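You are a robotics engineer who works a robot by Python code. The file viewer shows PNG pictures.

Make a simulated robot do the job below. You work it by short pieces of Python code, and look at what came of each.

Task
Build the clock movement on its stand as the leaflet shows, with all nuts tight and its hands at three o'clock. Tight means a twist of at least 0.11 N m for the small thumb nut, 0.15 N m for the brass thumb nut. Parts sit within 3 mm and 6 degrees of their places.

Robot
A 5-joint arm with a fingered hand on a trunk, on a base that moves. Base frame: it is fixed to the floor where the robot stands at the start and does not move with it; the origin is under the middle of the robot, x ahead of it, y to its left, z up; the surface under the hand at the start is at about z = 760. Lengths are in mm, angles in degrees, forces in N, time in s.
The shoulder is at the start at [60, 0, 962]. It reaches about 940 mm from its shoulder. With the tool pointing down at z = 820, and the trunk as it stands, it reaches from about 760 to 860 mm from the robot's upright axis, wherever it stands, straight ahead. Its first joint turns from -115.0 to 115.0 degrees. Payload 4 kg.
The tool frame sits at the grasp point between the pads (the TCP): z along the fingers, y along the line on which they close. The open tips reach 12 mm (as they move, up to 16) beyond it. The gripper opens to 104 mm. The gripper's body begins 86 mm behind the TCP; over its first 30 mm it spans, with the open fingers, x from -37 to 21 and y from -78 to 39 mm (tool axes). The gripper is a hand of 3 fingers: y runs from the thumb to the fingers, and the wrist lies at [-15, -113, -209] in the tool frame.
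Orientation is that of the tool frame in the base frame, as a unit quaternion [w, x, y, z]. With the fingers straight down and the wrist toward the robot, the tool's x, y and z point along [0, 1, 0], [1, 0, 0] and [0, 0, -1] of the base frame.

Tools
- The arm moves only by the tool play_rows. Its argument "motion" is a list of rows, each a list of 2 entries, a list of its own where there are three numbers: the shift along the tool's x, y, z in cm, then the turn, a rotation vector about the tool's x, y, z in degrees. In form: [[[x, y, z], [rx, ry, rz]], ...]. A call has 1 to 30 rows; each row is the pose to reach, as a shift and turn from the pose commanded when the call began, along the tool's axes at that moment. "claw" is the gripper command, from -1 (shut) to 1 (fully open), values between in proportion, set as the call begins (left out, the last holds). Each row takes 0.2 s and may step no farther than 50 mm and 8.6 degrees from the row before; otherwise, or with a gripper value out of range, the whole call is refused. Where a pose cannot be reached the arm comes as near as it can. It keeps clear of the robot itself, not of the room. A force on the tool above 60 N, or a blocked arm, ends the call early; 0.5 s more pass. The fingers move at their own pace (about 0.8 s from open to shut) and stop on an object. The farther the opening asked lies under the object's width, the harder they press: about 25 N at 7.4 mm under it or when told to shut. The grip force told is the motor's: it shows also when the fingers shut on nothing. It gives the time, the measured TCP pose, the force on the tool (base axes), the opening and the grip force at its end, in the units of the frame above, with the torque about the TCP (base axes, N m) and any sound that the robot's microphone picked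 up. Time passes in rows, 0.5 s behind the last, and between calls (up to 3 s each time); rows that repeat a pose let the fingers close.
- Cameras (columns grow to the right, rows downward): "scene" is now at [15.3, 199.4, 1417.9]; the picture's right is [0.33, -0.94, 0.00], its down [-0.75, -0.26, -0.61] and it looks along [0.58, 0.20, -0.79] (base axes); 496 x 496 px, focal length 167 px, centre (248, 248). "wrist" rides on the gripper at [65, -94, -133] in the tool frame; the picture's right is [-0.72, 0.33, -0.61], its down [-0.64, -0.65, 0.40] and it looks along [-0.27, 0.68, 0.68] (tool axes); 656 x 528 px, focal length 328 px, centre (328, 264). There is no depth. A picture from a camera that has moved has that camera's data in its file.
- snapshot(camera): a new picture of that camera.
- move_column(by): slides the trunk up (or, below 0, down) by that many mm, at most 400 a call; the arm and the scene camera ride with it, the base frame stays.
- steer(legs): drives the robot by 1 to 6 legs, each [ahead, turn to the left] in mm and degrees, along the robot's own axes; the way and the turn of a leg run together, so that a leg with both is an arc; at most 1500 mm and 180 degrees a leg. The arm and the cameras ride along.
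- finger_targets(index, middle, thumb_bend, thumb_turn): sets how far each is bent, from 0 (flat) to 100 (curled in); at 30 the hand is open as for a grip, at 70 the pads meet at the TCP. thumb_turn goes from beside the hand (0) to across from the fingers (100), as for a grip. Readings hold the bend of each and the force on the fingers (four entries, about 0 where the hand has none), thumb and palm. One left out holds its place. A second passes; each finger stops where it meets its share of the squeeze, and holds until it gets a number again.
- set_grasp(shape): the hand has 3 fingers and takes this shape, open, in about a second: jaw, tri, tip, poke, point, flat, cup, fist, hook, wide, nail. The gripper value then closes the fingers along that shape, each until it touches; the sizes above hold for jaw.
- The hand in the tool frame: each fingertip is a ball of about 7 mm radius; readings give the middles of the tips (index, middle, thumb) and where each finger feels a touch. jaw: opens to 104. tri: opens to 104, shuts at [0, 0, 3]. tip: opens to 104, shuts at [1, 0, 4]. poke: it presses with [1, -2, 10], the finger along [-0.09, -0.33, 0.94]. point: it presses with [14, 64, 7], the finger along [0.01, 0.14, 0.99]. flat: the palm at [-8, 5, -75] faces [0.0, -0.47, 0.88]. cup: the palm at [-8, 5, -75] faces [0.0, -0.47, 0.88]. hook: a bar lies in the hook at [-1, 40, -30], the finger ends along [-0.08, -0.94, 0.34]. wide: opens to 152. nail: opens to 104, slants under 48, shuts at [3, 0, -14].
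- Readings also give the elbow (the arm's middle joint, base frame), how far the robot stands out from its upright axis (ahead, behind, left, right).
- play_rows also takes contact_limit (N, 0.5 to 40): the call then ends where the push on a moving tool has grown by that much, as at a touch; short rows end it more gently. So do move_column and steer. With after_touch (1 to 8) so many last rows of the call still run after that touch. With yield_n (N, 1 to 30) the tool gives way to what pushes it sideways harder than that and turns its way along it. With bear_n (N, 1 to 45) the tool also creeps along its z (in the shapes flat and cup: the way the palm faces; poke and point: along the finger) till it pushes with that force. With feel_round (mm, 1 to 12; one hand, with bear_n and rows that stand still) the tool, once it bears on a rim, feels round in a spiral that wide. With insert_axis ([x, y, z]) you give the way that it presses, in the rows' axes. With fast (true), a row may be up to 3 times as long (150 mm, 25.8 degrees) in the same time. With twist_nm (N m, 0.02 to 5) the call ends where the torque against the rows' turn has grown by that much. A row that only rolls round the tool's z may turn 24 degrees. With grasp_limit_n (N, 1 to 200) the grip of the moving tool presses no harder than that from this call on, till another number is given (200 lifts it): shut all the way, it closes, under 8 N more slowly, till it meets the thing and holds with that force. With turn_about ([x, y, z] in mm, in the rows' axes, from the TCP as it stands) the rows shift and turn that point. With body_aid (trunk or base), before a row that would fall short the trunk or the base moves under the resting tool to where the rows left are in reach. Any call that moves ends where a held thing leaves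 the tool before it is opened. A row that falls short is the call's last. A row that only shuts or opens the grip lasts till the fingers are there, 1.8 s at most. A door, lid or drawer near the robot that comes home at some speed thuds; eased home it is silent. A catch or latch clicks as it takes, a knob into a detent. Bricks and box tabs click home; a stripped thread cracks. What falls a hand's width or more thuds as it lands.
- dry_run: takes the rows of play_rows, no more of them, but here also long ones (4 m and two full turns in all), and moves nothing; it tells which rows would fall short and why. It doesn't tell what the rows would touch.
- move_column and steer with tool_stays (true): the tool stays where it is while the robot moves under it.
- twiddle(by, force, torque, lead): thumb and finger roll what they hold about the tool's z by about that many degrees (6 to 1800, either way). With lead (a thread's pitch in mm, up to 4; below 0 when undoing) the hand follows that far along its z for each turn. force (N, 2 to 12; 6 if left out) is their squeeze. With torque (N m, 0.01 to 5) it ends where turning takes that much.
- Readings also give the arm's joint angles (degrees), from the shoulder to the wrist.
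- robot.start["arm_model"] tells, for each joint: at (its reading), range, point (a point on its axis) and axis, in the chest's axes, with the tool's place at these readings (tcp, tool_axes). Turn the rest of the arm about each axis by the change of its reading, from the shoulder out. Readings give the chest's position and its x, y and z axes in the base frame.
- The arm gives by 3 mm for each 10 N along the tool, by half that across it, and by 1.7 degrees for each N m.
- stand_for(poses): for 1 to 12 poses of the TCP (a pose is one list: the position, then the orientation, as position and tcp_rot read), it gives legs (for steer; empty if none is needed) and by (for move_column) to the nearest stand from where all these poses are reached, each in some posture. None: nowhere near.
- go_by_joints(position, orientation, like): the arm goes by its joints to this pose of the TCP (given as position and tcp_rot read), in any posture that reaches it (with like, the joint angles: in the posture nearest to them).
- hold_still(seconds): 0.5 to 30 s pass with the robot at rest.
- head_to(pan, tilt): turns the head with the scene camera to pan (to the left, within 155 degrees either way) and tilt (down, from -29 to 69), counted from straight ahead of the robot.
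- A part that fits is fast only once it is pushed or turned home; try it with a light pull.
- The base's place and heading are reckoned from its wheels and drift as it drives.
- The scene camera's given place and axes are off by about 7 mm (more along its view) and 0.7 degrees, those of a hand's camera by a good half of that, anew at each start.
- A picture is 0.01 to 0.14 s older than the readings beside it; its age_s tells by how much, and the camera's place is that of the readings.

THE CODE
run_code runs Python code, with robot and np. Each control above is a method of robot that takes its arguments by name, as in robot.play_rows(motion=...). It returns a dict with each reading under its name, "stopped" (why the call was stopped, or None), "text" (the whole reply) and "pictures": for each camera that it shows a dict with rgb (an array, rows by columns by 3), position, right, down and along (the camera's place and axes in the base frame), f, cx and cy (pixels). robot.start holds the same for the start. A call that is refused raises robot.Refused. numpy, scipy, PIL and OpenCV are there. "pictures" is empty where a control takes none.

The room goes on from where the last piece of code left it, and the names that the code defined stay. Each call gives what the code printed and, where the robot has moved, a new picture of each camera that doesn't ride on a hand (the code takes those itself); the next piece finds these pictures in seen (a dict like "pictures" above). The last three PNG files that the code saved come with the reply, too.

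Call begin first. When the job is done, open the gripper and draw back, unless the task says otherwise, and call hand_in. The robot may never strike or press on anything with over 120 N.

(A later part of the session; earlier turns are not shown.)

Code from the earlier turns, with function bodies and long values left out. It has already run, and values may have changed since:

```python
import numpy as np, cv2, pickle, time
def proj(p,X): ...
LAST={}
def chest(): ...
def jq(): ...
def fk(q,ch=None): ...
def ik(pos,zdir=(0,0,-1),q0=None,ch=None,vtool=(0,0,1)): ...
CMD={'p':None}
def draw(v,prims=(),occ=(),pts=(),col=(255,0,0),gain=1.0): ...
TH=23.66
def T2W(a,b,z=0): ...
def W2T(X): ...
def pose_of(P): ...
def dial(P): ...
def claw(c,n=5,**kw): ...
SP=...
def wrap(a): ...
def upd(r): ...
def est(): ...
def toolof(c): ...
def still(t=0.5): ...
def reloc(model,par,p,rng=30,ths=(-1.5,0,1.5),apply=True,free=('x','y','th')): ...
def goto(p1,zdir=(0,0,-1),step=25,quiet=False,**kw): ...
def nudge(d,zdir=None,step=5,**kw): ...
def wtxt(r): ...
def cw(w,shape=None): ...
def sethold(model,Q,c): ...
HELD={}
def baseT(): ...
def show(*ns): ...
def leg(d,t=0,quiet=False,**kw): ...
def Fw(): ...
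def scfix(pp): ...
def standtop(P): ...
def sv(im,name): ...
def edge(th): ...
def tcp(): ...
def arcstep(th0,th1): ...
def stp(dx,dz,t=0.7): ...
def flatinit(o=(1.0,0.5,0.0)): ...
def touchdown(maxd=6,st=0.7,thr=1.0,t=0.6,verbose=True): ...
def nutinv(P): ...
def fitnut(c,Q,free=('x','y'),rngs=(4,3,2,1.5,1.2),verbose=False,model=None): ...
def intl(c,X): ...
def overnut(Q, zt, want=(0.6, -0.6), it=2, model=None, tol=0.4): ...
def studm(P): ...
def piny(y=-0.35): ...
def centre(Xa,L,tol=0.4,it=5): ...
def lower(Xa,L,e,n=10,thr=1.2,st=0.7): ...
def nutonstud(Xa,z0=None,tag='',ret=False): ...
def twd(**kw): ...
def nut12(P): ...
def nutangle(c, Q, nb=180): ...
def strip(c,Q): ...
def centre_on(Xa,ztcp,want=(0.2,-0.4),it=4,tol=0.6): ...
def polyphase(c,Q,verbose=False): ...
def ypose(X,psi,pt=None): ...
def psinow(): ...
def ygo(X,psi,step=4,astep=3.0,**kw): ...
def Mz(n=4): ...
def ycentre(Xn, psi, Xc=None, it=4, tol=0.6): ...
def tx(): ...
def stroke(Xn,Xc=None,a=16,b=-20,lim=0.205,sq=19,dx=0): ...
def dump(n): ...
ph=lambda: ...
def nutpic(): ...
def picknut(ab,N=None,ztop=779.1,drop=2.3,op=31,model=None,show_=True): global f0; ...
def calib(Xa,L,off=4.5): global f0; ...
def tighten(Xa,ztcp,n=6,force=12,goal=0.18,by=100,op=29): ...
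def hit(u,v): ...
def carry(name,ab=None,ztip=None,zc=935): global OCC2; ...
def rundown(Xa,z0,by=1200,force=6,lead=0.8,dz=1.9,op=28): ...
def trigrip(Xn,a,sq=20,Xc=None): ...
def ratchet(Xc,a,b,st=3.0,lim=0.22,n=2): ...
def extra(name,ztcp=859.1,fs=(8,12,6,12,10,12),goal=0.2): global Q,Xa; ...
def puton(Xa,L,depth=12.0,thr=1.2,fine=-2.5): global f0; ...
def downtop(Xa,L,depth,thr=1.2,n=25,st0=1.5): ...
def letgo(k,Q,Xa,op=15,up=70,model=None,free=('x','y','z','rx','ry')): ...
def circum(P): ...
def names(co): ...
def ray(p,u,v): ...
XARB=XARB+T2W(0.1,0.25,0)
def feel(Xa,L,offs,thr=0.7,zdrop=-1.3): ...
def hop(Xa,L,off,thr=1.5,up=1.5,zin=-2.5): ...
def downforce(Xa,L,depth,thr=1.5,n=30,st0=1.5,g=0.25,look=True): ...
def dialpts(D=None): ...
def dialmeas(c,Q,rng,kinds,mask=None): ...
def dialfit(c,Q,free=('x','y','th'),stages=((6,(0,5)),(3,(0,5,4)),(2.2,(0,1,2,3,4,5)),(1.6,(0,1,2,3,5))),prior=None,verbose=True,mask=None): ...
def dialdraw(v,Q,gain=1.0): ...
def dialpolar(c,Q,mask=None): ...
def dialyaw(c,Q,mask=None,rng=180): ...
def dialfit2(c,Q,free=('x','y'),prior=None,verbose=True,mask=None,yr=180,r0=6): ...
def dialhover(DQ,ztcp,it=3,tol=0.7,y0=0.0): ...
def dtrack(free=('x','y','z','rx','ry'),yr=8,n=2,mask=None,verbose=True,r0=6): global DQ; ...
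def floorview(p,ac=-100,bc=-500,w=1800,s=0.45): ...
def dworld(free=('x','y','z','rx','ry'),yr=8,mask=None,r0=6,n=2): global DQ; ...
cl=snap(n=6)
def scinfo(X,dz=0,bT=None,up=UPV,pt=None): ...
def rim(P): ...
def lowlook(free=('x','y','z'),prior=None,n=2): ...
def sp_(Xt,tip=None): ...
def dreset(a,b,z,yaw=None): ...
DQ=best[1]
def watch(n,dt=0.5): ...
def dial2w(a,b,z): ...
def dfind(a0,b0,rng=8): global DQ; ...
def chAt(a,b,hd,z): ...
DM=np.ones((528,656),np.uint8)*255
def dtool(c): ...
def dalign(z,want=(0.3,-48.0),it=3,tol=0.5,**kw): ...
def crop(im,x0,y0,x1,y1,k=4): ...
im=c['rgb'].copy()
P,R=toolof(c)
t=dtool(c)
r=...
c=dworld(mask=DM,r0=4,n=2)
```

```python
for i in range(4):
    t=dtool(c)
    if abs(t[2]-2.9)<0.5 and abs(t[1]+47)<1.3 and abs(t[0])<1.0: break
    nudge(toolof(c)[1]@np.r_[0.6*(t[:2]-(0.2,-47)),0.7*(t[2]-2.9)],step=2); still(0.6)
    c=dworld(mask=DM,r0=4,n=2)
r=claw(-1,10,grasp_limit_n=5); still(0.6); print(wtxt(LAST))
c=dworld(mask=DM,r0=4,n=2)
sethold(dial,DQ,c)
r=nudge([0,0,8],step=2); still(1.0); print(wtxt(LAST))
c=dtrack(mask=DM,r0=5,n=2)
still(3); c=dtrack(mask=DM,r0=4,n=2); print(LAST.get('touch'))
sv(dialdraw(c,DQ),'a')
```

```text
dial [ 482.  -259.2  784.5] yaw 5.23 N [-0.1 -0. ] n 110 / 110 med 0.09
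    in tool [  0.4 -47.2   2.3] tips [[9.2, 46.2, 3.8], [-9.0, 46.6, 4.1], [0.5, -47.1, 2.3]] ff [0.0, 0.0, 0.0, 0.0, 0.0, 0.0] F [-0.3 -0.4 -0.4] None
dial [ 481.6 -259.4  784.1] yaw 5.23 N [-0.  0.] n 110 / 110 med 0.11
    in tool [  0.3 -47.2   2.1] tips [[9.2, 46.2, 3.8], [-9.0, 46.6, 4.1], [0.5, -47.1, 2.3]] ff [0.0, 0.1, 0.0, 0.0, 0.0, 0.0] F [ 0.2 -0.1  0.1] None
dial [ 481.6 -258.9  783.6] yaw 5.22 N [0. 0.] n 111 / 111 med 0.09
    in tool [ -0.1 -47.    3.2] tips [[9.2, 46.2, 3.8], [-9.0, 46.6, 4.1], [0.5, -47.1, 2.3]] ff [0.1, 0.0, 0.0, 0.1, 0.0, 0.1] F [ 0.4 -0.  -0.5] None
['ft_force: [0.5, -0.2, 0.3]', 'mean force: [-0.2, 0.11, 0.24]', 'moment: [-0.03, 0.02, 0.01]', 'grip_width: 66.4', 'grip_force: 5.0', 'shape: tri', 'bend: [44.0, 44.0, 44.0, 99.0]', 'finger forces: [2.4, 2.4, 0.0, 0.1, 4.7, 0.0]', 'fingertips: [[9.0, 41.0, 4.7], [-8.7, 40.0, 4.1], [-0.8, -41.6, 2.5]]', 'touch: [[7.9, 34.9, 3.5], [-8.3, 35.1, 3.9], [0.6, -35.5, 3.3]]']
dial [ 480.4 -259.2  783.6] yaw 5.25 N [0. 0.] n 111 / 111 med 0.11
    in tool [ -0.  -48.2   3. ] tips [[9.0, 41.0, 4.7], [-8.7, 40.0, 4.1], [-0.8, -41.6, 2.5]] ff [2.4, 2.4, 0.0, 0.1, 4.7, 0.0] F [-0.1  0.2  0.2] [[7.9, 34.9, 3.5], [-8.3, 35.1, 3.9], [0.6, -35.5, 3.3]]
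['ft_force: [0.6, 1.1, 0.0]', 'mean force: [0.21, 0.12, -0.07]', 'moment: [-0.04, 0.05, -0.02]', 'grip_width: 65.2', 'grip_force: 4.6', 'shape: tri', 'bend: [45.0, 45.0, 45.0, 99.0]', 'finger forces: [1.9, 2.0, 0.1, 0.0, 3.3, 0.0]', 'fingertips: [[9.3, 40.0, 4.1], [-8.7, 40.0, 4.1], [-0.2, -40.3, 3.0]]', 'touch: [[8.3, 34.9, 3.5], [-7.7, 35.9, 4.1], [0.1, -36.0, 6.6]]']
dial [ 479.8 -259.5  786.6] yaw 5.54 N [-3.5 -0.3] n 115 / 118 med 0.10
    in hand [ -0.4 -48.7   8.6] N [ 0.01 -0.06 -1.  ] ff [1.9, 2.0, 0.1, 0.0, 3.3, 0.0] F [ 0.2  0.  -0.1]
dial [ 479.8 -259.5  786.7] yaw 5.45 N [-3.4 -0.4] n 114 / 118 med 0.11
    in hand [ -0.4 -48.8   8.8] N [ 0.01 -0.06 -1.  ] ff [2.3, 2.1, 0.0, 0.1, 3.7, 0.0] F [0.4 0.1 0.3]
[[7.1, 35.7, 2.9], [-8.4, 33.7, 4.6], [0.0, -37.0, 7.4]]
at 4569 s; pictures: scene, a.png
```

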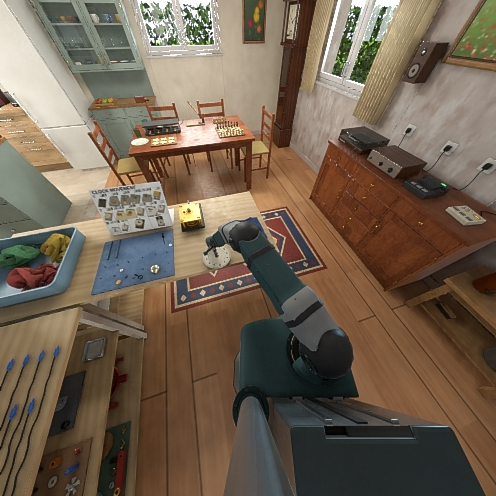

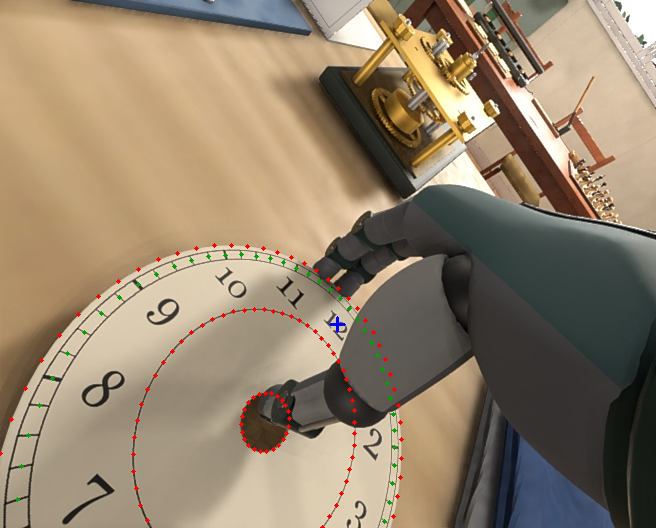

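```python
r=nudge([0,0,-7],step=2); 
for w in (72,80):
    r=claw(cw(w),4,grasp_limit_n=5)
still(0.6); print(wtxt(LAST))
dreset(480.2,-259.3,784.2); 
c=dworld(mask=DM,r0=6,n=2)
for i in range(4):
    t=dtool(c)
    if abs(t[2]+0.5)<0.8 and abs(t[1]+46.5)<1.3 and abs(t[0])<0.8: break
    nudge(toolof(c)[1]@np.r_[0.7*(t[:2]-(0.0,-46.5)),0.8*(t[2]+0.5)],step=2,contact_limit=2.5); still(0.6)
    c=dworld(mask=DM,r0=4,n=2)
r=claw(-1,10,grasp_limit_n=5); still(0.6); print(wtxt(LAST))
c=dworld(mask=DM,r0=4,n=2)
r=claw(-1,4,grasp_limit_n=7.5); still(0.6); print(wtxt(LAST))
c=dworld(mask=DM,r0=6,n=2); F0=Fw()
sethold(dial,DQ,c)
r=nudge([0,0,12],step=2); still(1.0); print(wtxt(LAST))
c=dtrack(mask=DM,r0=6,n=2)
still(3); c=dtrack(mask=DM,r0=4,n=2); print(LAST.get('touch'),Fw()-F0)
sv(dialdraw(c,DQ),'a')
```

```text
['ft_force: [0.0, -0.5, 0.4]', 'mean force: [0.17, 0.07, -0.28]', 'moment: [0.03, 0.01, -0.01]', 'grip_width: 77.5', 'grip_force: 0.1', 'shape: tri', 'bend: [39.0, 39.0, 41.0, 99.0]', 'finger forces: [0.0, 0.0, 0.0, 0.0, 0.1, 0.0]', 'fingertips: [[9.6, 47.0, 4.5], [-9.8, 47.1, 3.9], [0.2, -48.1, 2.8]]']
dial [ 480.4 -258.9  784.2] yaw 5.24 N [-0.  0.] n 111 / 113 med 0.10
    in tool [ -0.2 -48.7   4.1] tips [[9.6, 47.0, 4.5], [-9.8, 47.1, 3.9], [0.2, -48.1, 2.8]] ff [0.0, 0.0, 0.0, 0.0, 0.1, 0.0] F [ 0.2 -0.  -0.3] None
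dial [ 480.9 -258.8  784.5] yaw 5.27 N [-0.1  0. ] n 110 / 110 med 0.11
    in tool [ -0.1 -47.5   1.9] tips [[9.6, 47.0, 4.5], [-9.8, 47.1, 3.9], [0.2, -48.1, 2.8]] ff [0.0, 0.0, 0.1, 0.0, 0.1, 0.0] F [-0.3  0.1  0.2] None
dial [ 480.1 -258.8  784.5] yaw 5.28 N [-0.  0.] n 109 / 109 med 0.10
    in tool [ -0.1 -46.3  -0.4] tips [[9.6, 47.0, 4.5], [-9.8, 47.1, 3.9], [0.2, -48.1, 2.8]] ff [0.1, 0.1, 0.0, 0.0, 0.0, 0.0] F [ 0.1 -0.   0. ] None
['ft_force: [-0.9, -0.1, 0.7]', 'mean force: [-0.41, 0.13, 0.27]', 'moment: [-0.01, 0.01, 0.02]', 'grip_width: 67.0', 'grip_force: 4.6', 'shape: tri', 'bend: [44.0, 45.0, 44.0, 99.0]', 'finger forces: [3.0, 1.3, 0.0, 0.0, 4.6, 0.0]', 'fingertips: [[9.0, 40.2, 4.7], [-8.9, 40.4, 3.7], [-0.9, -39.6, 3.8]]', 'touch: [[7.9, 36.4, 0.1], [-8.1, 35.6, -0.7], [0.6, -35.7, -0.7]]']
dial [ 479.2 -259.6  784.3] yaw 5.14 N [-0.3  0. ] n 110 / 110 med 0.11
    in tool [ -0.1 -47.1  -0.8] tips [[9.0, 40.2, 4.7], [-8.9, 40.4, 3.7], [-0.9, -39.6, 3.8]] ff [3.0, 1.3, 0.0, 0.0, 4.6, 0.0] F [-0.3  0.3  0.3] [[7.9, 36.4, 0.1], [-8.1, 35.6, -0.7], [0.6, -35.7, -0.7]]
['ft_force: [-0.5, -0.3, -0.2]', 'mean force: [-0.27, -0.51, 0.22]', 'moment: [-0.01, 0.01, -0.01]', 'grip_width: 66.4', 'grip_force: 7.6', 'shape: tri', 'bend: [45.0, 45.0, 44.0, 99.0]', 'finger forces: [4.1, 1.5, 0.1, 0.0, 6.0, 0.0]', 'fingertips: [[9.0, 40.2, 4.7], [-9.8, 39.8, 3.7], [-0.9, -39.6, 3.8]]', 'touch: [[7.6, 35.9, -0.8], [-8.3, 36.2, -0.9], [-0.3, -35.1, -0.1]]']
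dial [ 479.2 -259.3  784.5] yaw 5.15 N [-0.6 -0. ] n 110 / 110 med 0.11
    in tool [ -0.2 -47.   -1. ] tips [[9.0, 40.2, 4.7], [-9.8, 39.8, 3.7], [-0.9, -39.6, 3.8]] ff [4.1, 1.5, 0.1, 0.0, 6.0, 0.0] F [-0.5 -0.3  0.2] [[7.6, 35.9, -0.8], [-8.3, 36.2, -0.9], [-0.3, -35.1, -0.1]]
['ft_force: [-0.7, -0.7, -1.1]', 'mean force: [-0.2, 0.06, -1.17]', 'moment: [0.03, -0.02, 0.0]', 'grip_width: 58.2', 'grip_force: 7.3', 'shape: tri', 'bend: [46.0, 49.0, 49.0, 100.0]', 'finger forces: [5.8, 0.0, 0.1, 0.0, 6.7, 0.0]', 'fingertips: [[7.4, 38.8, 3.4], [-8.7, 33.7, 3.3], [-1.1, -36.9, 3.2]]', 'touch: [[7.5, 39.2, -10.3], -, [-1.3, -30.4, 0.2]]']
dial [ 482.8 -259.5  794.2] yaw 4.05 N [-9.5  1.1] n 111 / 111 med 0.10
    in hand [ -1.1 -43.6   1. ] N [ 0.07 -0.15 -0.99] ff [5.8, 0.0, 0.1, 0.0, 6.7, 0.0] F [-0.2  0.1 -1.2]
dial [ 482.3 -258.7  793.5] yaw 3.38 N [-9.8  0.7] n 112 / 112 med 0.10
    in hand [ -0.2 -43.9   1.7] N [ 0.06 -0.16 -0.99] ff [5.6, 0.0, 0.0, 0.1, 6.3, 0.0] F [ 0.   0.  -1.4]
[[7.9, 38.4, -9.6], None, [0.1, -32.3, 0.8]] [ 0.5   0.36 -1.61]
at 4587 s; pictures: scene, a.png
```

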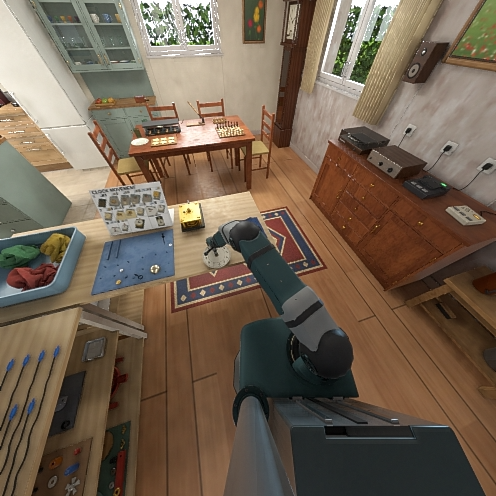

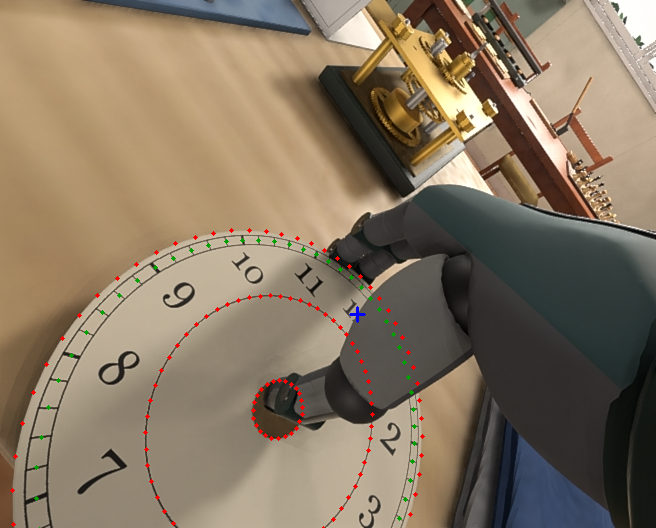

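```python
r=claw(-1,4,grasp_limit_n=12); still(0.6); print(wtxt(LAST))
c=dtrack(mask=DM,r0=5,n=2)
r=nudge([0,0,4],step=2); 
for i in range(4):
    still(5); c=dtrack(mask=DM,r0=4,n=2); print(LAST.get('touch'),LAST['fingertips'],Fw()-F0)
sv(dialdraw(c,DQ),'a')
```

```text
['ft_force: [-0.1, -0.6, -0.5]', 'mean force: [-0.12, -0.03, -1.33]', 'moment: [0.03, -0.02, 0.02]', 'grip_width: 54.6', 'grip_force: 11.2', 'shape: tri', 'bend: [47.0, 52.0, 49.0, 100.0]', 'finger forces: [10.5, 1.5, 0.0, 0.1, 12.8, 0.0]', 'fingertips: [[8.8, 37.2, 3.6], [-9.4, 30.8, 3.5], [-1.6, -36.4, 2.6]]', 'touch: [[8.9, 38.8, -10.7], [-7.4, 38.6, -12.3], [-0.9, -31.3, 0.3]]']
dial [ 482.8 -259.3  793.8] yaw 4.31 N [-10.7   1.4] n 112 / 112 med 0.10
    in hand [ -1.  -43.5   1.4] N [ 0.08 -0.17 -0.98] ff [10.5, 1.5, 0.0, 0.1, 12.8, 0.0] F [-0.1  0.  -1.3]
dial [ 482.5 -258.2  797.7] yaw 3.80 N [-10.5   2.2] n 112 / 112 med 0.09
    in hand [ -0.2 -43.7   0.6] N [ 0.09 -0.16 -0.98] ff [10.5, 1.5, 0.0, 0.0, 12.7, 0.1] F [ 0.   0.1 -1.4]
[[8.6, 38.5, -11.7], [-7.0, 39.2, -12.4], [-0.1, -30.4, -0.2]] [[8.8, 37.2, 3.6], [-9.4, 30.8, 3.5], [0.5, -36.7, 2.6]] [ 0.48  0.46 -1.67]
dial [ 482.5 -258.2  797.8] yaw 3.89 N [-9.9  0.9] n 112 / 112 med 0.10
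    in hand [ -0.3 -43.7   0.5] N [ 0.07 -0.16 -0.98] ff [10.5, 1.4, 0.0, 0.1, 12.5, 0.0] F [-0.   0.1 -1.4]
[[9.3, 39.2, -11.3], [-6.7, 39.2, -11.6], [-0.3, -31.1, 0.5]] [[8.8, 37.2, 3.6], [-8.8, 31.8, 3.8], [0.5, -36.7, 2.6]] [ 0.44  0.41 -1.61]
dial [ 482.7 -258.7  797.8] yaw 4.33 N [-10.6   2.9] n 111 / 111 med 0.10
    in hand [ -0.8 -43.6   0.5] N [ 0.11 -0.16 -0.98] ff [10.6, 1.6, 0.1, 0.0, 13.0, 0.1] F [ 0.1  0.1 -1.3]
[[8.9, 39.5, -10.2], [-6.8, 38.1, -12.9], [-0.4, -31.2, 0.1]] [[9.3, 37.2, 4.0], [-9.5, 31.2, 3.2], [-1.1, -35.9, 3.0]] [ 0.55  0.4  -1.53]
dial [ 482.5 -258.4  797.8] yaw 3.68 N [-10.7   3.5] n 113 / 113 med 0.11
    in hand [ -0.4 -43.7   0.5] N [ 0.12 -0.16 -0.98] ff [10.9, 1.6, 0.1, 0.0, 13.0, 0.0] F [ 0.1  0.  -1.4]
[[9.7, 38.6, -10.6], [-7.5, 39.4, -11.6], [0.8, -31.3, -0.8]] [[9.9, 37.6, 3.6], [-9.5, 31.2, 3.2], [-1.1, -35.9, 3.0]] [ 0.52  0.38 -1.62]
at 4609 s; pictures: scene, a.png
```

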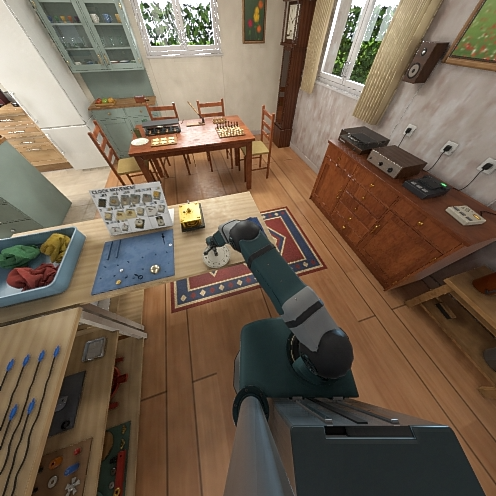

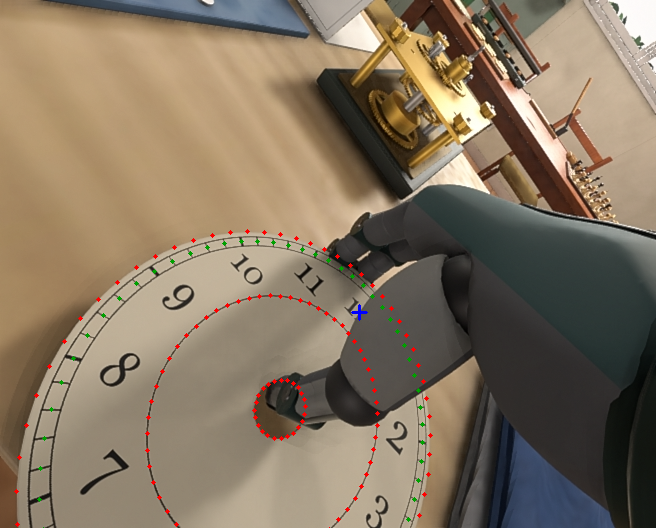

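```python
r=nudge([0,0,10],step=3); 
for i in range(4):
    still(6); c=dtrack(mask=DM,r0=5,n=2); print(LAST.get('touch'))
nudge(T2W(15,10,0),step=8); nudge(T2W(-15,-10,0),step=8); still(1)
c=dtrack(mask=DM,r0=5,n=2); print(LAST.get('touch'))
sv(dialdraw(c,DQ),'a')
```

```text
dial [ 482.9 -259.6  808.9] yaw 3.69 N [-10.8   3.7] n 113 / 113 med 0.10
    in hand [ -0.4 -43.7   0.5] N [ 0.12 -0.16 -0.98] ff [10.9, 1.5, 0.0, 0.1, 13.0, 0.1] F [ 0.1 -0.  -1.3]
[[8.7, 39.1, -11.5], [-7.2, 39.0, -12.3], [0.9, -31.2, -0.6]]
dial [ 482.5 -258.7  808.8] yaw 2.89 N [-11.1   4.5] n 114 / 114 med 0.09
    in hand [  0.6 -43.8   0.6] N [ 0.13 -0.16 -0.98] ff [10.9, 1.5, 0.0, 0.0, 13.1, 0.0] F [ 0.1 -0.1 -1.4]
[[9.2, 39.6, -11.0], [-7.4, 38.9, -13.1], [1.6, -30.6, 0.2]]
dial [ 483.1 -259.8  808.8] yaw 3.79 N [-11.3   4.6] n 113 / 113 med 0.10
    in hand [ -0.7 -43.6   0.5] N [ 0.14 -0.16 -0.98] ff [11.1, 1.2, 0.0, 0.0, 12.9, 0.1] F [-0.  -0.1 -1.4]
[[7.1, 39.0, -10.9], [-6.2, 38.5, -13.1], [0.4, -30.7, 0.3]]
dial [ 482.8 -259.4  808.8] yaw 3.38 N [-11.3   4.6] n 113 / 113 med 0.10
    in hand [ -0.1 -43.7   0.6] N [ 0.14 -0.16 -0.98] ff [11.0, 1.3, 0.1, 0.1, 12.9, 0.0] F [-0.   0.  -1.3]
[[7.4, 39.4, -11.0], [-6.7, 38.8, -13.1], [0.0, -30.8, -0.2]]
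dial [ 483.4 -258.2  808.8] yaw 3.33 N [-11.2   4.6] n 113 / 113 med 0.09
    in hand [ -0.1 -43.6   0.5] N [ 0.14 -0.16 -0.98] ff [11.1, 0.9, 0.0, 0.1, 12.6, 0.0] F [-0.  -0.1 -1.4]
[[8.6, 39.1, -10.7], [-6.9, 38.7, -13.4], [0.0, -31.2, 0.2]]
at 4637 s; pictures: scene, a.png
```

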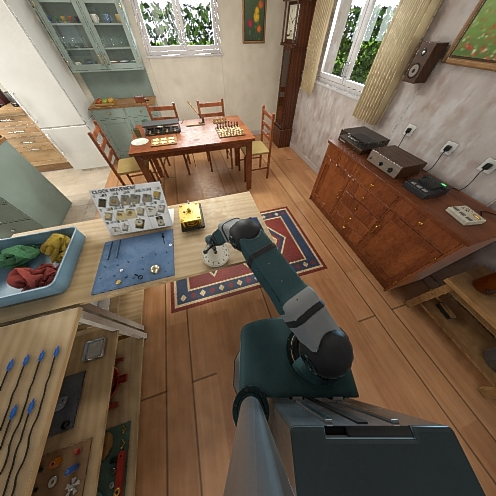

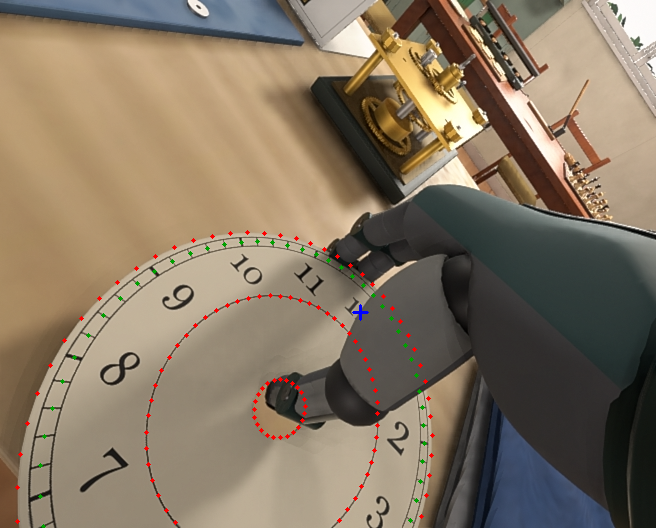

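```python
nudge([0,0,150],step=12); still(0.6)
c=dtrack(mask=DM,r0=5,n=2)
leg(0,38.2,tool_stays=True); still(0.6); print(W2T(est()[0]).round(1),jq())
c=dtrack(mask=DM,r0=5,n=2)
sv(dialdraw(c,DQ),'a')
```

```text
dial [ 484.2 -260.4  959. ] yaw 3.76 N [-11.7   5.4] n 113 / 113 med 0.10
    in hand [ -1.  -43.5   0.5] N [ 0.15 -0.16 -0.97] ff [11.0, 0.9, 0.0, 0.1, 12.4, 0.1] F [-0.1 -0.1 -1.3]
leg 0 38.2 -> [-186.3 -454.8   -3.9] moved 5.9 11.9 dt 2.6 None
[ 524.9 -243.8  959.6] [-21.1  50.7  82.2  10.   -0.8]
dial [ 483.4 -256.6  958.5] yaw 3.12 N [-11.7   5.8] n 113 / 113 med 0.10
    in hand [ -0.2 -43.6   0.5] N [ 0.15 -0.16 -0.97] ff [11.0, 0.8, 0.0, 0.0, 12.5, 0.0] F [ 0.  -0.1 -1. ]
at 4644 s; pictures: scene, a.png
```

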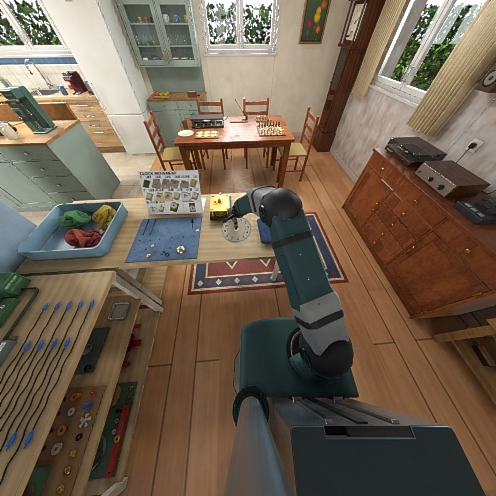

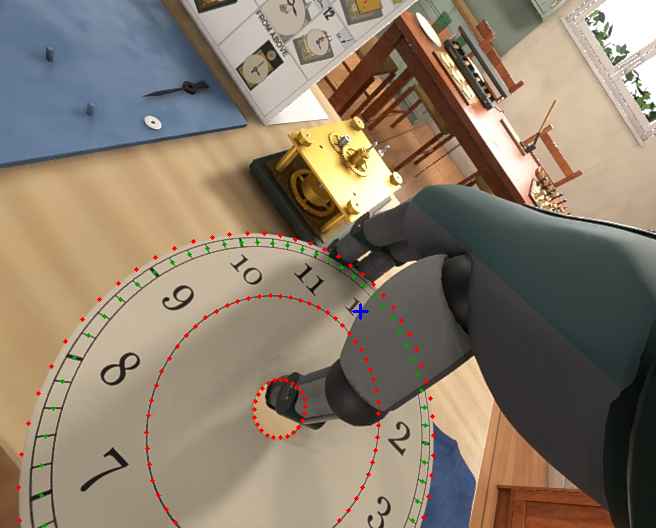

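```python
Btar=np.array([88,-348.])
for i in range(4):
    b=baseT(); hd=np.degrees(np.arctan2(*(Btar-b[:2])[::-1])); dh=wrap(hd-b[2])
    if abs(dh)<1.0: break
    leg(0,dh,tool_stays=True)
    P,R=est(); goto(P,quiet=True,step=10)
b=baseT(); print(b, W2T(est()[0]).round(1),jq())
c=dtrack(mask=DM,r0=5,n=2)
leg(np.linalg.norm(Btar-b[:2])); still(0.6)
print(W2T(est()[0]).round(1),jq())
c=dtrack(mask=DM,r0=5,n=2)
sv(dialdraw(c,DQ),'a')
```

```text
leg 0 25.2 -> [-185.5 -457.6    8.9] moved 2.9 12.8 dt 3.0 None
leg 0 13.0 -> [-186.5 -453.9   21.8] moved 3.8 12.9 dt 2.7 None
[-186.54 -453.94   21.81] [ 523.  -238.3  959.9] [ 6.5 50.1 83.4  9.4 -0.2]
dial [ 481.4 -250.   959. ] yaw 0.87 N [-11.8   6.7] n 113 / 113 med 0.10
    in hand [ -0.3 -43.6   0.5] N [ 0.17 -0.17 -0.97] ff [10.9, 1.0, 0.1, 0.0, 12.5, 0.0] F [-0.2 -0.1 -1.2]
leg 294.3 0 -> [  79.7 -353.4   22. ] moved 284.6 0.2 dt 2.3 None
[ 789.1 -130.3  960.2] [ 6.5 50.1 83.4  9.4 -0.2]
dial [ 746.5 -142.7  959.7] yaw 0.95 N [-11.8   6.7] n 113 / 113 med 0.10
    in hand [ -0.3 -43.6   0.5] N [ 0.17 -0.17 -0.97] ff [10.9, 0.8, 0.0, 0.1, 12.6, 0.0] F [-0.1 -0.1 -1.4]
at 4654 s; pictures: scene, a.png
```

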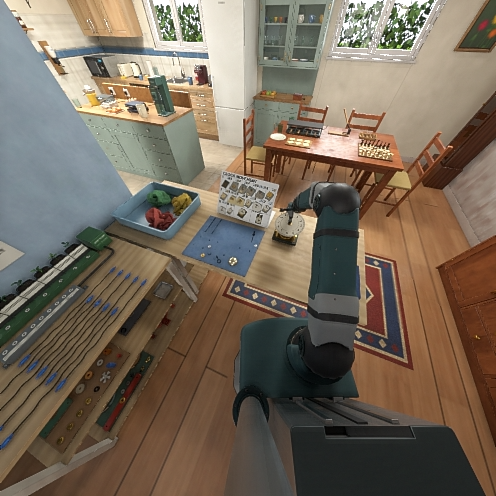

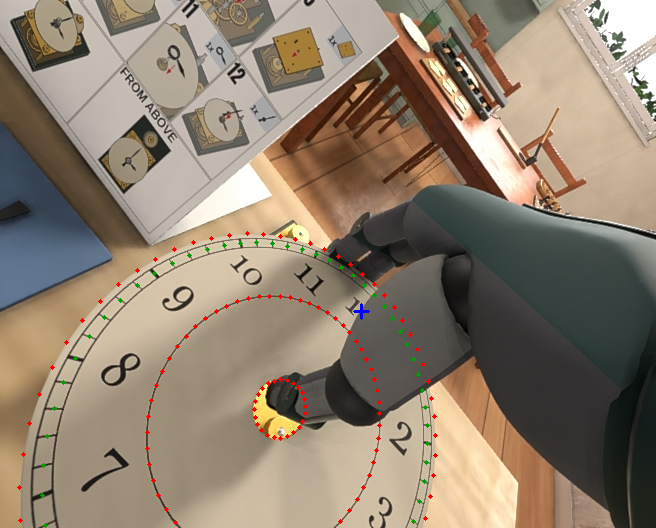

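```python
goto(T2W(640,-270,925),step=12); still(0.8)
c=dtrack(mask=DM,r0=5,n=3)
def dialmask(c,Q,grow=8):
    o,R=pose_of(Q); a=np.radians(np.arange(0,360,5))
    u=proj(c,o+np.c_[85*np.cos(a),85*np.sin(a),0*a]@R.T)
    m=c['mask'].copy(); z=np.zeros_like(m); cv2.fillPoly(z,[np.clip(u,-3000,3000).astype(np.int32)],1)
    z=cv2.dilate(z,np.ones((grow,grow),np.uint8)); m[z>0]=0; m[DM==0]=0
    return m
c['mask']=dialmask(c,DQ)
Q=reloc(standtop,SP,c,apply=False)
show('draw'); show('coarse'); show('locate')
sv(draw(c,[(standtop,Q)]) if False else c['rgb'],'a')
```

```text
t4658 T [ 638.4 -268.7  925.4] yaw 4.9 z [-0.0, 0.001, -1.0] F [-0.4, 0.0, -1.5] M [0.0, -0.07, -0.01] w 53.8 gf 11.8 stop None {'touch': [[9.2, 39.2, -10.4], [-6.9, 39.1, -13.2], [1.0, -30.1, 0.2]]}
dial [ 594.7 -272.9  924.6] yaw -9.92 N [-10.5   8.4] n 113 / 113 med 0.10
    in hand [ -0.3 -43.6   0.6] N [ 0.16 -0.17 -0.97] ff [10.8, 0.6, 0.0, 0.0, 12.3, 0.0] F [ 0.1 -0.1 -1.4]
n 215 med 0.34 x=842.71(0.10) y=220.75(0.08) th=24.34(0.07)
shift [ 1.31 -8.58  0.  ] -0.04
## draw (v, prims=(), occ=(), pts=(), col=(255, 0, 0), gain=1.0) im=np.clip((v['rgb'].astype(np.float32)*gain),0,255).astype(np.uint8).copy(); ifnot len(prims) ->L562; P=samples(prims,v['position'])#0; T=#1; I=#2; P=P[~occluded(P,v['position'],occ)]; L328:; u=each(proj(v,P)); if (abs(u).max()<5000) ->L396; ->L328; L396:; cv2.circle(im,(int(((u[0]-0.5)*16)),int(((u[1]-0.5)*16))),20,col,-1,cv2.LINE_AA,4); ->L328; L558:; ?; L562:; L566:; X=each(pts); u=proj(v,X); cv2.drawMarker(im,(int(u[0]),int(u[1])),(0, 255, 0),cv2.MARKER_CROSS,12,1); ->L566; L730:; ?; return im 

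## coarse (model, par, p, rng=30, st=1.5, ths=(0,), sg=1.0) g=cv2.GaussianBlur(p['rgb'].astype(np.float32),(0, 0),sg); gx=(cv2.Sobel(g,-1,1,0)/8); gy=(cv2.Sobel(g,-1,0,1)/8); m=(p.get('mask',HM)>0); best=(-1,); L278:; th=each(ths); pp=dict(par); pp['th']=(pp.get('th',0)+th); pr=model(pp)#0; oc=#1; P=samples(pr,p['position'])#0; T=#1; I=#2; k=(~occluded(P,p['position'],oc)&(((P-p['position'])@p['along'])>30)); P=P[k]; T=T[k]; t=(proj(p,(P+(0.1*T)))-proj(p,P)); t=(t/=(np.linalg.norm(t,axis=1,keepdims=True)+1e-12)); d=np.arange(-rng,(rng+0.01),st); L736:; a=each(d); L748:; b=each(d); app [a,b,0]; ->L748; L768:; []; ->L736; L776:; a; b=b; a=np.array; D=?(?); uv=proj(p,(P[None]+D[(:,None)])); u=np.clip(uv[(Ellipsis, 0)].astype(int),0,655); v=np.clip(uv[(Ellipsis, 1)].astype(int),0,527); a=np.linalg.norm(((gx[(v,u)]*-t[(None,:,1:)])+(gy[(v,u)]*t[(None,:,:1)])),axis=2); b=np.linalg.norm(((gx[(v,u)]*t[(None,:,:1)])+(gy[(v,u)]*t[(None,:,1:)])),axis=2); sc=(np.sqrt(np.clip((a-b),0,30))*m[(v,u)]).sum(1); j=sc.argmax(); if (sc[j]>best[0]) ->L1502; ->L278; L1502:; best=(sc[j],D[j],th); ->L278; L1530:; ?; pp=dict(par); pp['x']=(pp['x']+=best[1][0]); pp['y']=(pp['y']+=best[1][1]); pp['th']=(pp.get('th',0)+best[2]); return pp; ?; b=?; a=?; RERAISE  

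## locate (c, model=None, par=None, extra=(), rngs=(4, 3, 2, 1.5, 1.2)) if model ->L34; model; L34:; model=stand; if par ->L64; par; L64:; par=SP; m={pr=model(P)#0; oc=#1; return (pr,(list(oc)+list(extra)))}; Q=fitmodel(m,par,[],[c],sig=(1.0, 0.06),rngs=rngs,verbose=False)#0; cs=#1; d=(cs[0]['position']-c['position']); c.update(mkcam(cs[0]['position'],camR(cs[0]))); locate.d=d; locate.n=sum({?; L10:; a=each(.0); YIELD_VALUE ; len(a[1]); ->L10; L52:; ?; return None; RERAISE }<fitmodel.data>); return c
at 4659 s; pictures: scene, a.png
```

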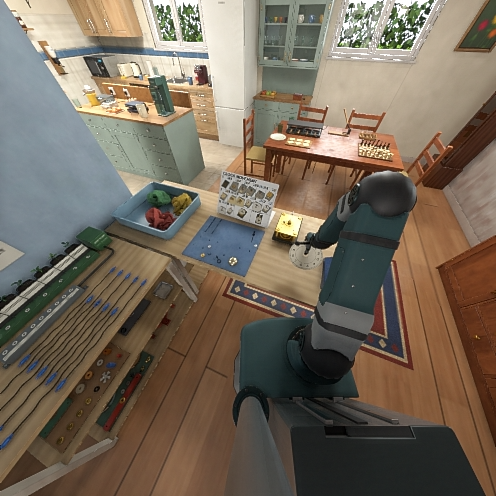

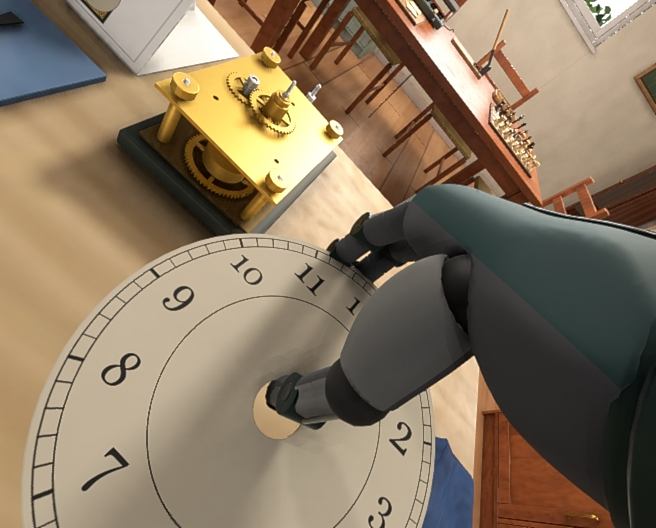

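```python
Q=reloc(standtop,SP,c,apply=True); CMD['p']=None
sv(draw(c,*standtop(SP)),'a')
def dpose(z,d=5.5,lat=0.0,pitch=9.8):
    # pose of the TCP with the dial's top centre at arbor + d (radial), height z
    b=chest()[0]; u=(XARB-b); u[2]=0; u/=np.linalg.norm(u); v=np.array([-u[1],u[0],0])
    X=XARB*[1,1,0]+d*u+lat*v+[0,0,z]
    zd=-np.sin(np.radians(pitch))*u+[0,0,-np.cos(np.radians(pitch))]
    P=X+44*u; q=None
    for i in range(4):
        q,e=ik(P,zd,q0=q); Pq,Rq=fk(q); P=X-Rq@HELD['o']
    Rd=Rq@HELD['R']; x=W2T(Rd[:,0])
    return P,zd,q,e,np.degrees(np.arctan2(x[1],x[0]))+TH-SP['th'],np.degrees(W2T(Rd[:,2])[:2])
for z in (930,887):
    P,zd,q,e,yw,N=dpose(z); print(W2T(P).round(1),q.round(1),round(e,2),'yaw',round(yw,2),N.round(1))
print(baseT())
```

```text
n 215 med 0.34 x=842.71(0.10) y=220.75(0.08) th=24.34(0.07)
shift [ 1.31 -8.58  0.  ] -0.04
[ 909.2 -132.3  924.8] [ 8.3 87.8 12.3 50.5 -0.1] 19.9 yaw -0.08 [-4.5  8.5]
[ 909.2 -132.3  882.1] [ 8.4 91.2 12.3 46.7 -0.1] 23.44 yaw -0.13 [-4.8  8.4]
[  80.75 -361.5    21.98]
at 4659 s; pictures: a.png
```

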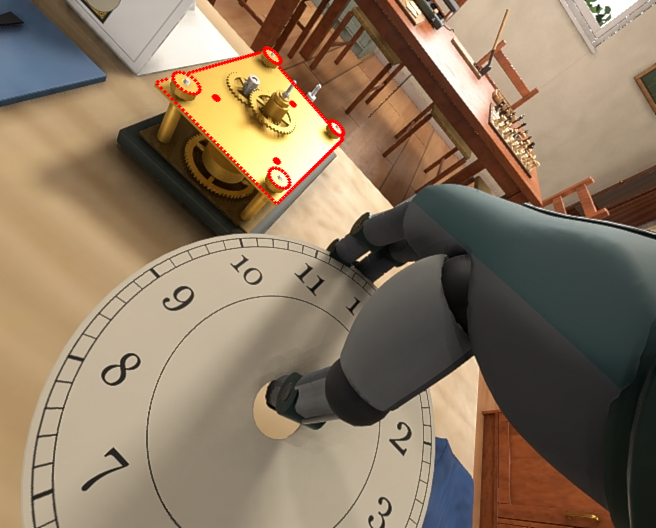

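```python
show('scfix')
r=upd(robot.head_to(pan=-40,tilt=60))
s=robot.snapshot(camera='scene')['pictures']['scene']
s=scfix(s)
im=cv2.resize(s['rgb'],None,fx=2,fy=2,interpolation=cv2.INTER_CUBIC)
for a in range(100,800,100):
    for b in range(-800,0,100):
        u=proj(s,T2W(a,b,0))*2
        cv2.circle(im,(int(u[0]),int(u[1])),2,(255,255,0) if a!=400 else (255,0,0),-1)
        if a==400: cv2.putText(im,str(b),(int(u[0]),int(u[1])),0,0.35,(255,255,255),1)
sv(im,'a')
```

```text
## scfix (pp) p_=dict(pp); Rg=Rz(G['th']); p_.update(position=((Rg@p_['position'])+G['t']),right=(Rg@p_['right']),down=(Rg@p_['down']),along=(Rg@p_['along'])); return p_
at 4660 s; pictures: scene, a.png
```

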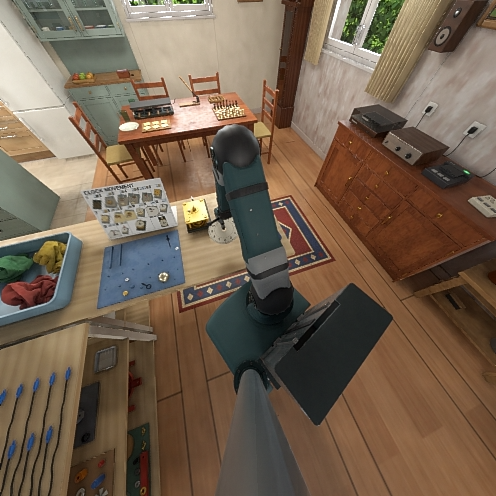

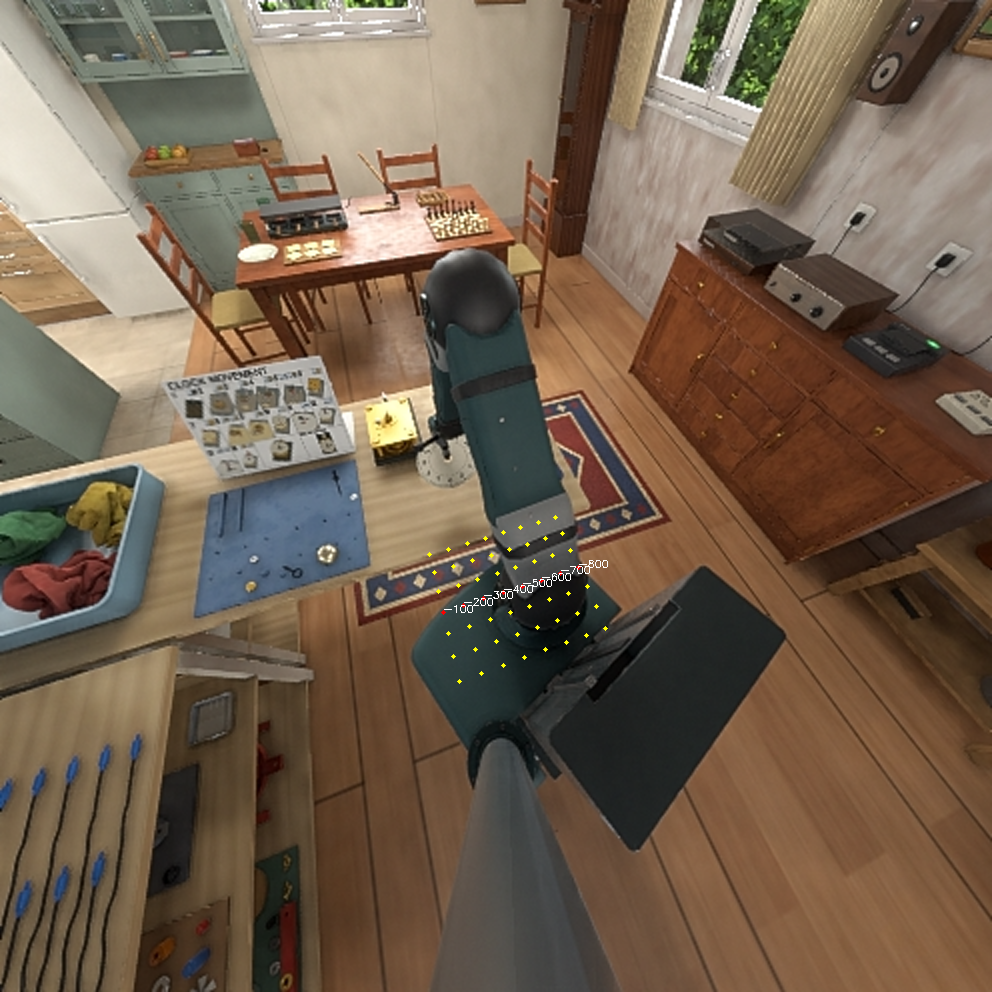

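```python
def bp(c,u,v,z):
    d=c['along']+c['right']*(u-c['cx'])/c['f']+c['down']*(v-c['cy'])/c['f']
    return c['position']+d*(z-c['position'][2])/d[2]
for uv in ((155,338),(152,330),(90,322)):
    print(uv,[W2T(bp(s,*uv,z)).round(0) for z in (0,700)])
for uv in ((206,328),(215,310),(236,365)):
    print('plate',uv,[W2T(bp(s,*uv,z)).round(0) for z in (800,900,950)])
print(W2T(s['position']),LAST['stands out'])
r=upd(robot.head_to(pan=0,tilt=55))
```

```text
(155, 338) [array([319., 512.,   0.]), array([195., 191., 700.])]
(152, 330) [array([392., 535.,   0.]), array([237., 204., 700.])]
(90, 322) [array([ 632., 1067.,    0.]), array([375., 509., 700.])]
plate (206, 328) [array([147., -78., 800.]), array([133., -98., 900.]), array([ 126., -107.,  950.])]
plate (215, 310) [array([ 212., -134.,  800.]), array([ 190., -147.,  900.]), array([ 179., -153.,  950.])]
plate (236, 365) [array([ -29., -171.,  800.]), array([ -22., -179.,  900.]), array([ -18., -183.,  950.])]
[  28.52 -241.54 1642.8 ] [610.0, 286.0, 326.0, 326.0]
at 4662 s; pictures: scene
```

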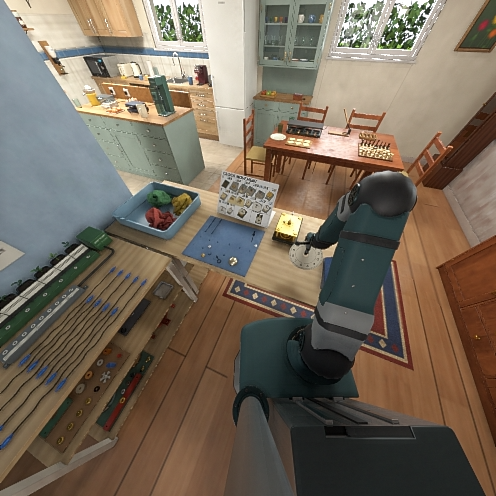

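```python
for nm in ('cl','cd'):
    v=globals()[nm]; print(nm,W2T(v['position']).round(0))
im=cl['rgb'].copy()
for z in (0,200,400,600,720):
    for b,a in ((-520,320+z*0.14),):
        u=proj(cl,T2W(a,b,z)); print(z,u.round(0))
        if abs(u).max()<2000: cv2.circle(im,(int(u[0]),int(u[1])),4,(255,0,0),-1)
sv(im,'a')
for (a,b) in ((80.75,-361.5),(105,-330),(115,-310),(130,-300)):
  for zc in (1150,1197):
    ch=chAt(a,b,22,zc); out=[]
    for pitch in (0,3,6,9.8):
        u=XARB-ch[0]; u[2]=0; u/=np.linalg.norm(u)
        zd=-np.sin(np.radians(pitch))*u+[0,0,-np.cos(np.radians(pitch))]
        q,e=ik(XARB*[1,1,0]+49*u+[0,0,884],zd,ch=ch,q0=jq()); out.append((round(q[2]),round(e,1)))
    print(a,b,zc,out,'az %.1f'%np.degrees(np.arctan2(*W2T(u)[1::-1])))
```

```text
cl [ 412. -223.  905.]
cd [ 659.  225. 1037.]
0 [ 56. 657.]
200 [ 90. 692.]
400 [150. 753.]
600 [277. 883.]
720 [ 461. 1070.]
80.75 -361.5 1150 [(31, np.float64(0.0)), (12, np.float64(1.2)), (12, np.float64(10.2)), (12, np.float64(21.8))] az 15.5
80.75 -361.5 1197 [(24, np.float64(0.0)), (12, np.float64(5.4)), (12, np.float64(14.1)), (12, np.float64(25.4))] az 15.5
105 -330 1150 [(51, np.float64(0.0)), (46, np.float64(0.0)), (39, np.float64(0.0)), (25, np.float64(0.0))] az 13.8
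105 -330 1197 [(48, np.float64(0.0)), (43, np.float64(0.0)), (35, np.float64(0.0)), (12, np.float64(0.1))] az 13.8
115 -310 1150 [(58, np.float64(0.0)), (53, np.float64(0.0)), (47, np.float64(0.0)), (39, np.float64(0.0))] az 12.5
115 -310 1197 [(55, np.float64(0.0)), (50, np.float64(0.0)), (45, np.float64(0.0)), (35, np.float64(0.0))] az 12.5
130 -300 1150 [(64, np.float64(0.0)), (60, np.float64(0.0)), (56, np.float64(0.0)), (49, np.float64(0.0))] az 12.0
130 -300 1197 [(62, np.float64(0.0)), (58, np.float64(0.0)), (53, np.float64(0.0)), (46, np.float64(0.0))] az 12.0
at 4662 s; pictures: a.png
```

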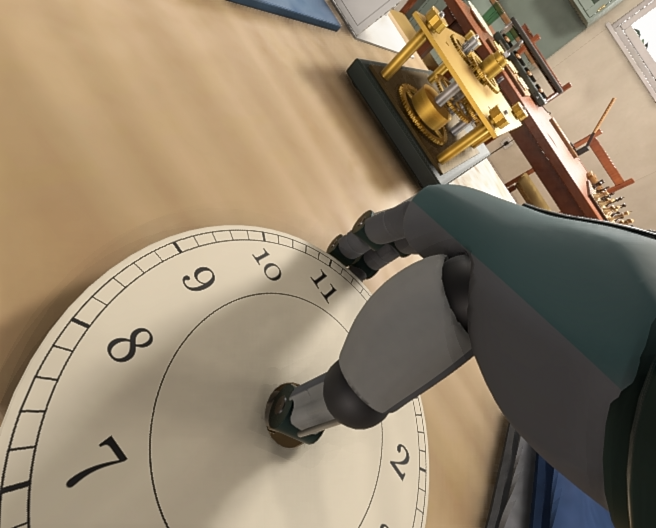

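```python
leg(45); still(0.8)
goto(T2W(660,-262,925),step=12); still(0.8)
c=dtrack(mask=DM,r0=5,n=3); c['mask']=dialmask(c,DQ)
Q=reloc(standtop,SP,c,apply=True,rng=12); CMD['p']=None
for z in (930,887):
    P,zd,q,e,yw,N=dpose(z); print(W2T(P).round(1),q.round(1),round(e,2),'yaw',round(yw,2),N.round(1))
print(baseT())
show('line'); show('nudge'); show('runposes')
```

```text
leg 45 0 -> [ 122.5 -338.5   21.8] moved 47.7 -0.2 dt 1.4 None
t4665 T [ 660.4 -262.4  926.5] yaw 4.8 z [0.0, 0.0, -1.0] F [-0.5, 0.6, -1.8] M [0.01, -0.01, -0.02] w 53.6 gf 11.9 stop None {'touch': [[8.8, 38.8, -12.0], [-6.6, 38.7, -15.1], [-0.7, -31.6, 0.8]]}
dial [ 617.5 -266.5  925.4] yaw -9.83 N [-11.    8.9] n 113 / 113 med 0.10
    in hand [ -0.7 -43.5   0.7] N [ 0.17 -0.18 -0.97] ff [10.5, 0.5, 0.0, 0.0, 12.1, 0.1] F [-0.  -0.2 -1.5]
n 216 med 0.25 x=845.51(0.09) y=213.38(0.07) th=24.22(0.06)
shift [ 1.7 -0.7  0. ] 0.09
[ 908.8 -132.1  923.2] [ 8.8 73.4 40.5 38.9 -0.5] 0.01 yaw 0.21 [-3.   9.6]
[ 908.8 -132.1  880.2] [ 8.8 78.6 37.4 36.8 -0.5] 0.01 yaw 0.21 [-3.   9.6]
[ 124.54 -340.28   21.86]
## line (p1, zdir=(0, 0, -1), step=25, astep=4.5) p0=cmdpose()#0; R0=#1; p1=np.array(p1,float); z0=R0[(:,2)]; z1=np.array(zdir,float); z1=(z1/=np.linalg.norm(z1)); q1=ik(p1,z1)#0; e=#1; ifnot (e>0.5) ->L282; RAISE_VARARGS ; L282:; a=np.degrees(Rot.from_matrix((fk(q1)[1]@R0.T)).magnitude()); n=int(max(1,np.ceil((np.linalg.norm((p1-p0))/step)),np.ceil(((a*1.15)/astep)))); out=[]; q=jq(); L694:; i=each(range(1,(n+1))); p=(p0+(((p1-p0)*i)/n)); q=ik(p,(z0+(((z1-z0)*i)/n)),q0=q)#0; e=#1; ifnot (e>3) ->L814; RAISE_VARARGS ; L814:; out.append((p,fk(q)[1])); ->L694; L880:; Exception(('path unreachable %s %.1f'%(p,e))); return out 

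## nudge (d, zdir=None, step=5, **kw) p=cmdpose()#0; R=#1; NOT_NONE zdir ->L116; <R[(:,2)]>->L118; L116:; L118:; return goto(*((p+np.array(d,float)),zdir),**dict(('step', 'quiet'):step,True)+kw) 

## runposes (poses, **kw) r=None; L50:; i=each(range(0,len(poses),30)); r=play(*(poses[i:(i+30)]),**{}+kw); if r['stopped'] ->L114; ->L50; L114:; print('STOPPED',r['stopped']); ?; return r; L150:; ?; return r
at 4665 s; pictures: scene
```

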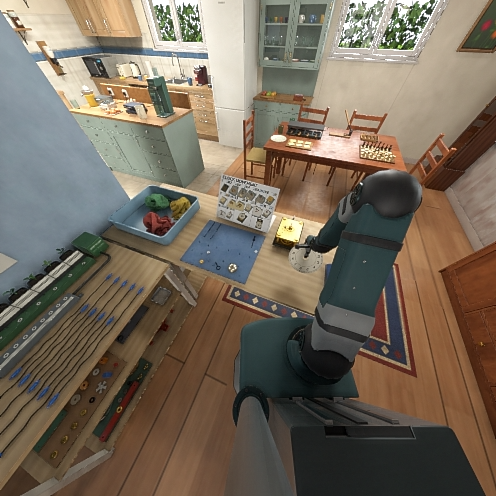

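```python
nudge([0,0,35],step=12)
P,zd,q,e,yw,N=dpose(960); goto(P,zd,step=12); still(0.8)
c=dtrack(mask=DM,r0=5,n=2)
# where must the hand be for the stud tip to be seen at pixel (268,425), 18 mm under the dial?
def viewpose(z,uv=(268,425)):
    P,zd,q,e,yw,N=dpose(z); Pn,Rn=toolof(c); cam=Rn.T@(c['position']-Pn)
    d=Rn.T@(c['along']+c['right']*(uv[0]-c['cx'])/c['f']+c['down']*(uv[1]-c['cy'])/c['f'])
    R=fk(q)[1]; cw_=P+R@cam; dw=R@d; X=cw_+dw*(XARB[2]-cw_[2])/dw[2]
    return P+(XARB-X),zd,(XARB-X)
Pv,zd,off=viewpose(914); print(W2T(off))
goto(Pv+[0,0,25],zd,step=8); r=goto(Pv,zd,step=4,contact_limit=2); still(0.8)
c=dtrack(mask=DM,r0=5,n=3)
im=draw(c,*standtop(SP),pts=[XARB]); sv(im,'a')
sv(crop(c['rgb'],230,370,330,460,8),'b'); print(proj(c,XARB),(proj(c,XARB)-[230,370])*8)
```

```text
t4672 T [ 909.2 -132.6  953.9] yaw 13.6 z [-0.158, -0.041, -0.987] F [-0.8, 0.6, -0.8] M [0.01, -0.04, 0.04] w 53.1 gf 11.8 stop None {'touch': [[9.3, 39.5, -12.1], [-7.0, 39.0, -14.9], [-0.6, -31.6, -0.3]]}
dial [ 867.4 -142.7  957.9] yaw -0.58 N [-4.   9.4] n 115 / 115 med 0.11
    in hand [ -0.3 -43.2   1.1] N [ 0.17 -0.19 -0.97] ff [11.0, 0.4, 0.0, 0.0, 12.2, 0.0] F [ 0.1  0.  -1.3]
[-1.68  7.85  0.  ]
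t4674 T [ 907.9 -123.4  933.1] yaw 14.2 z [-0.165, -0.044, -0.985] F [0.7, -0.6, -1.5] M [0.0, -0.02, 0.0] w 53.1 gf 11.8 stop None {'touch': [[9.4, 39.2, -12.4], [-6.9, 38.6, -15.4], [-0.4, -31.2, -0.2]]}
t4675 T [ 906.9 -123.2  906.9] yaw 14.2 z [-0.165, -0.044, -0.985] F [0.5, -0.3, -1.9] M [0.04, -0.06, -0.01] w 53.4 gf 11.9 stop None {'touch': [[8.9, 38.9, -12.6], [-7.0, 38.5, -15.4], [-1.6, -31.4, 0.0]]}
dial [ 866.  -134.   912.8] yaw 0.08 N [-4.8  8.9] n 115 / 115 med 0.10
    in hand [ -0.5 -43.    1.4] N [ 0.17 -0.21 -0.96] ff [10.1, 0.4, 0.0, 0.0, 11.4, 0.0] F [ 0.1  0.2 -1.7]
[269.77 427.64] [318.13 461.12]
at 4676 s; pictures: scene, a.png, b.png
```

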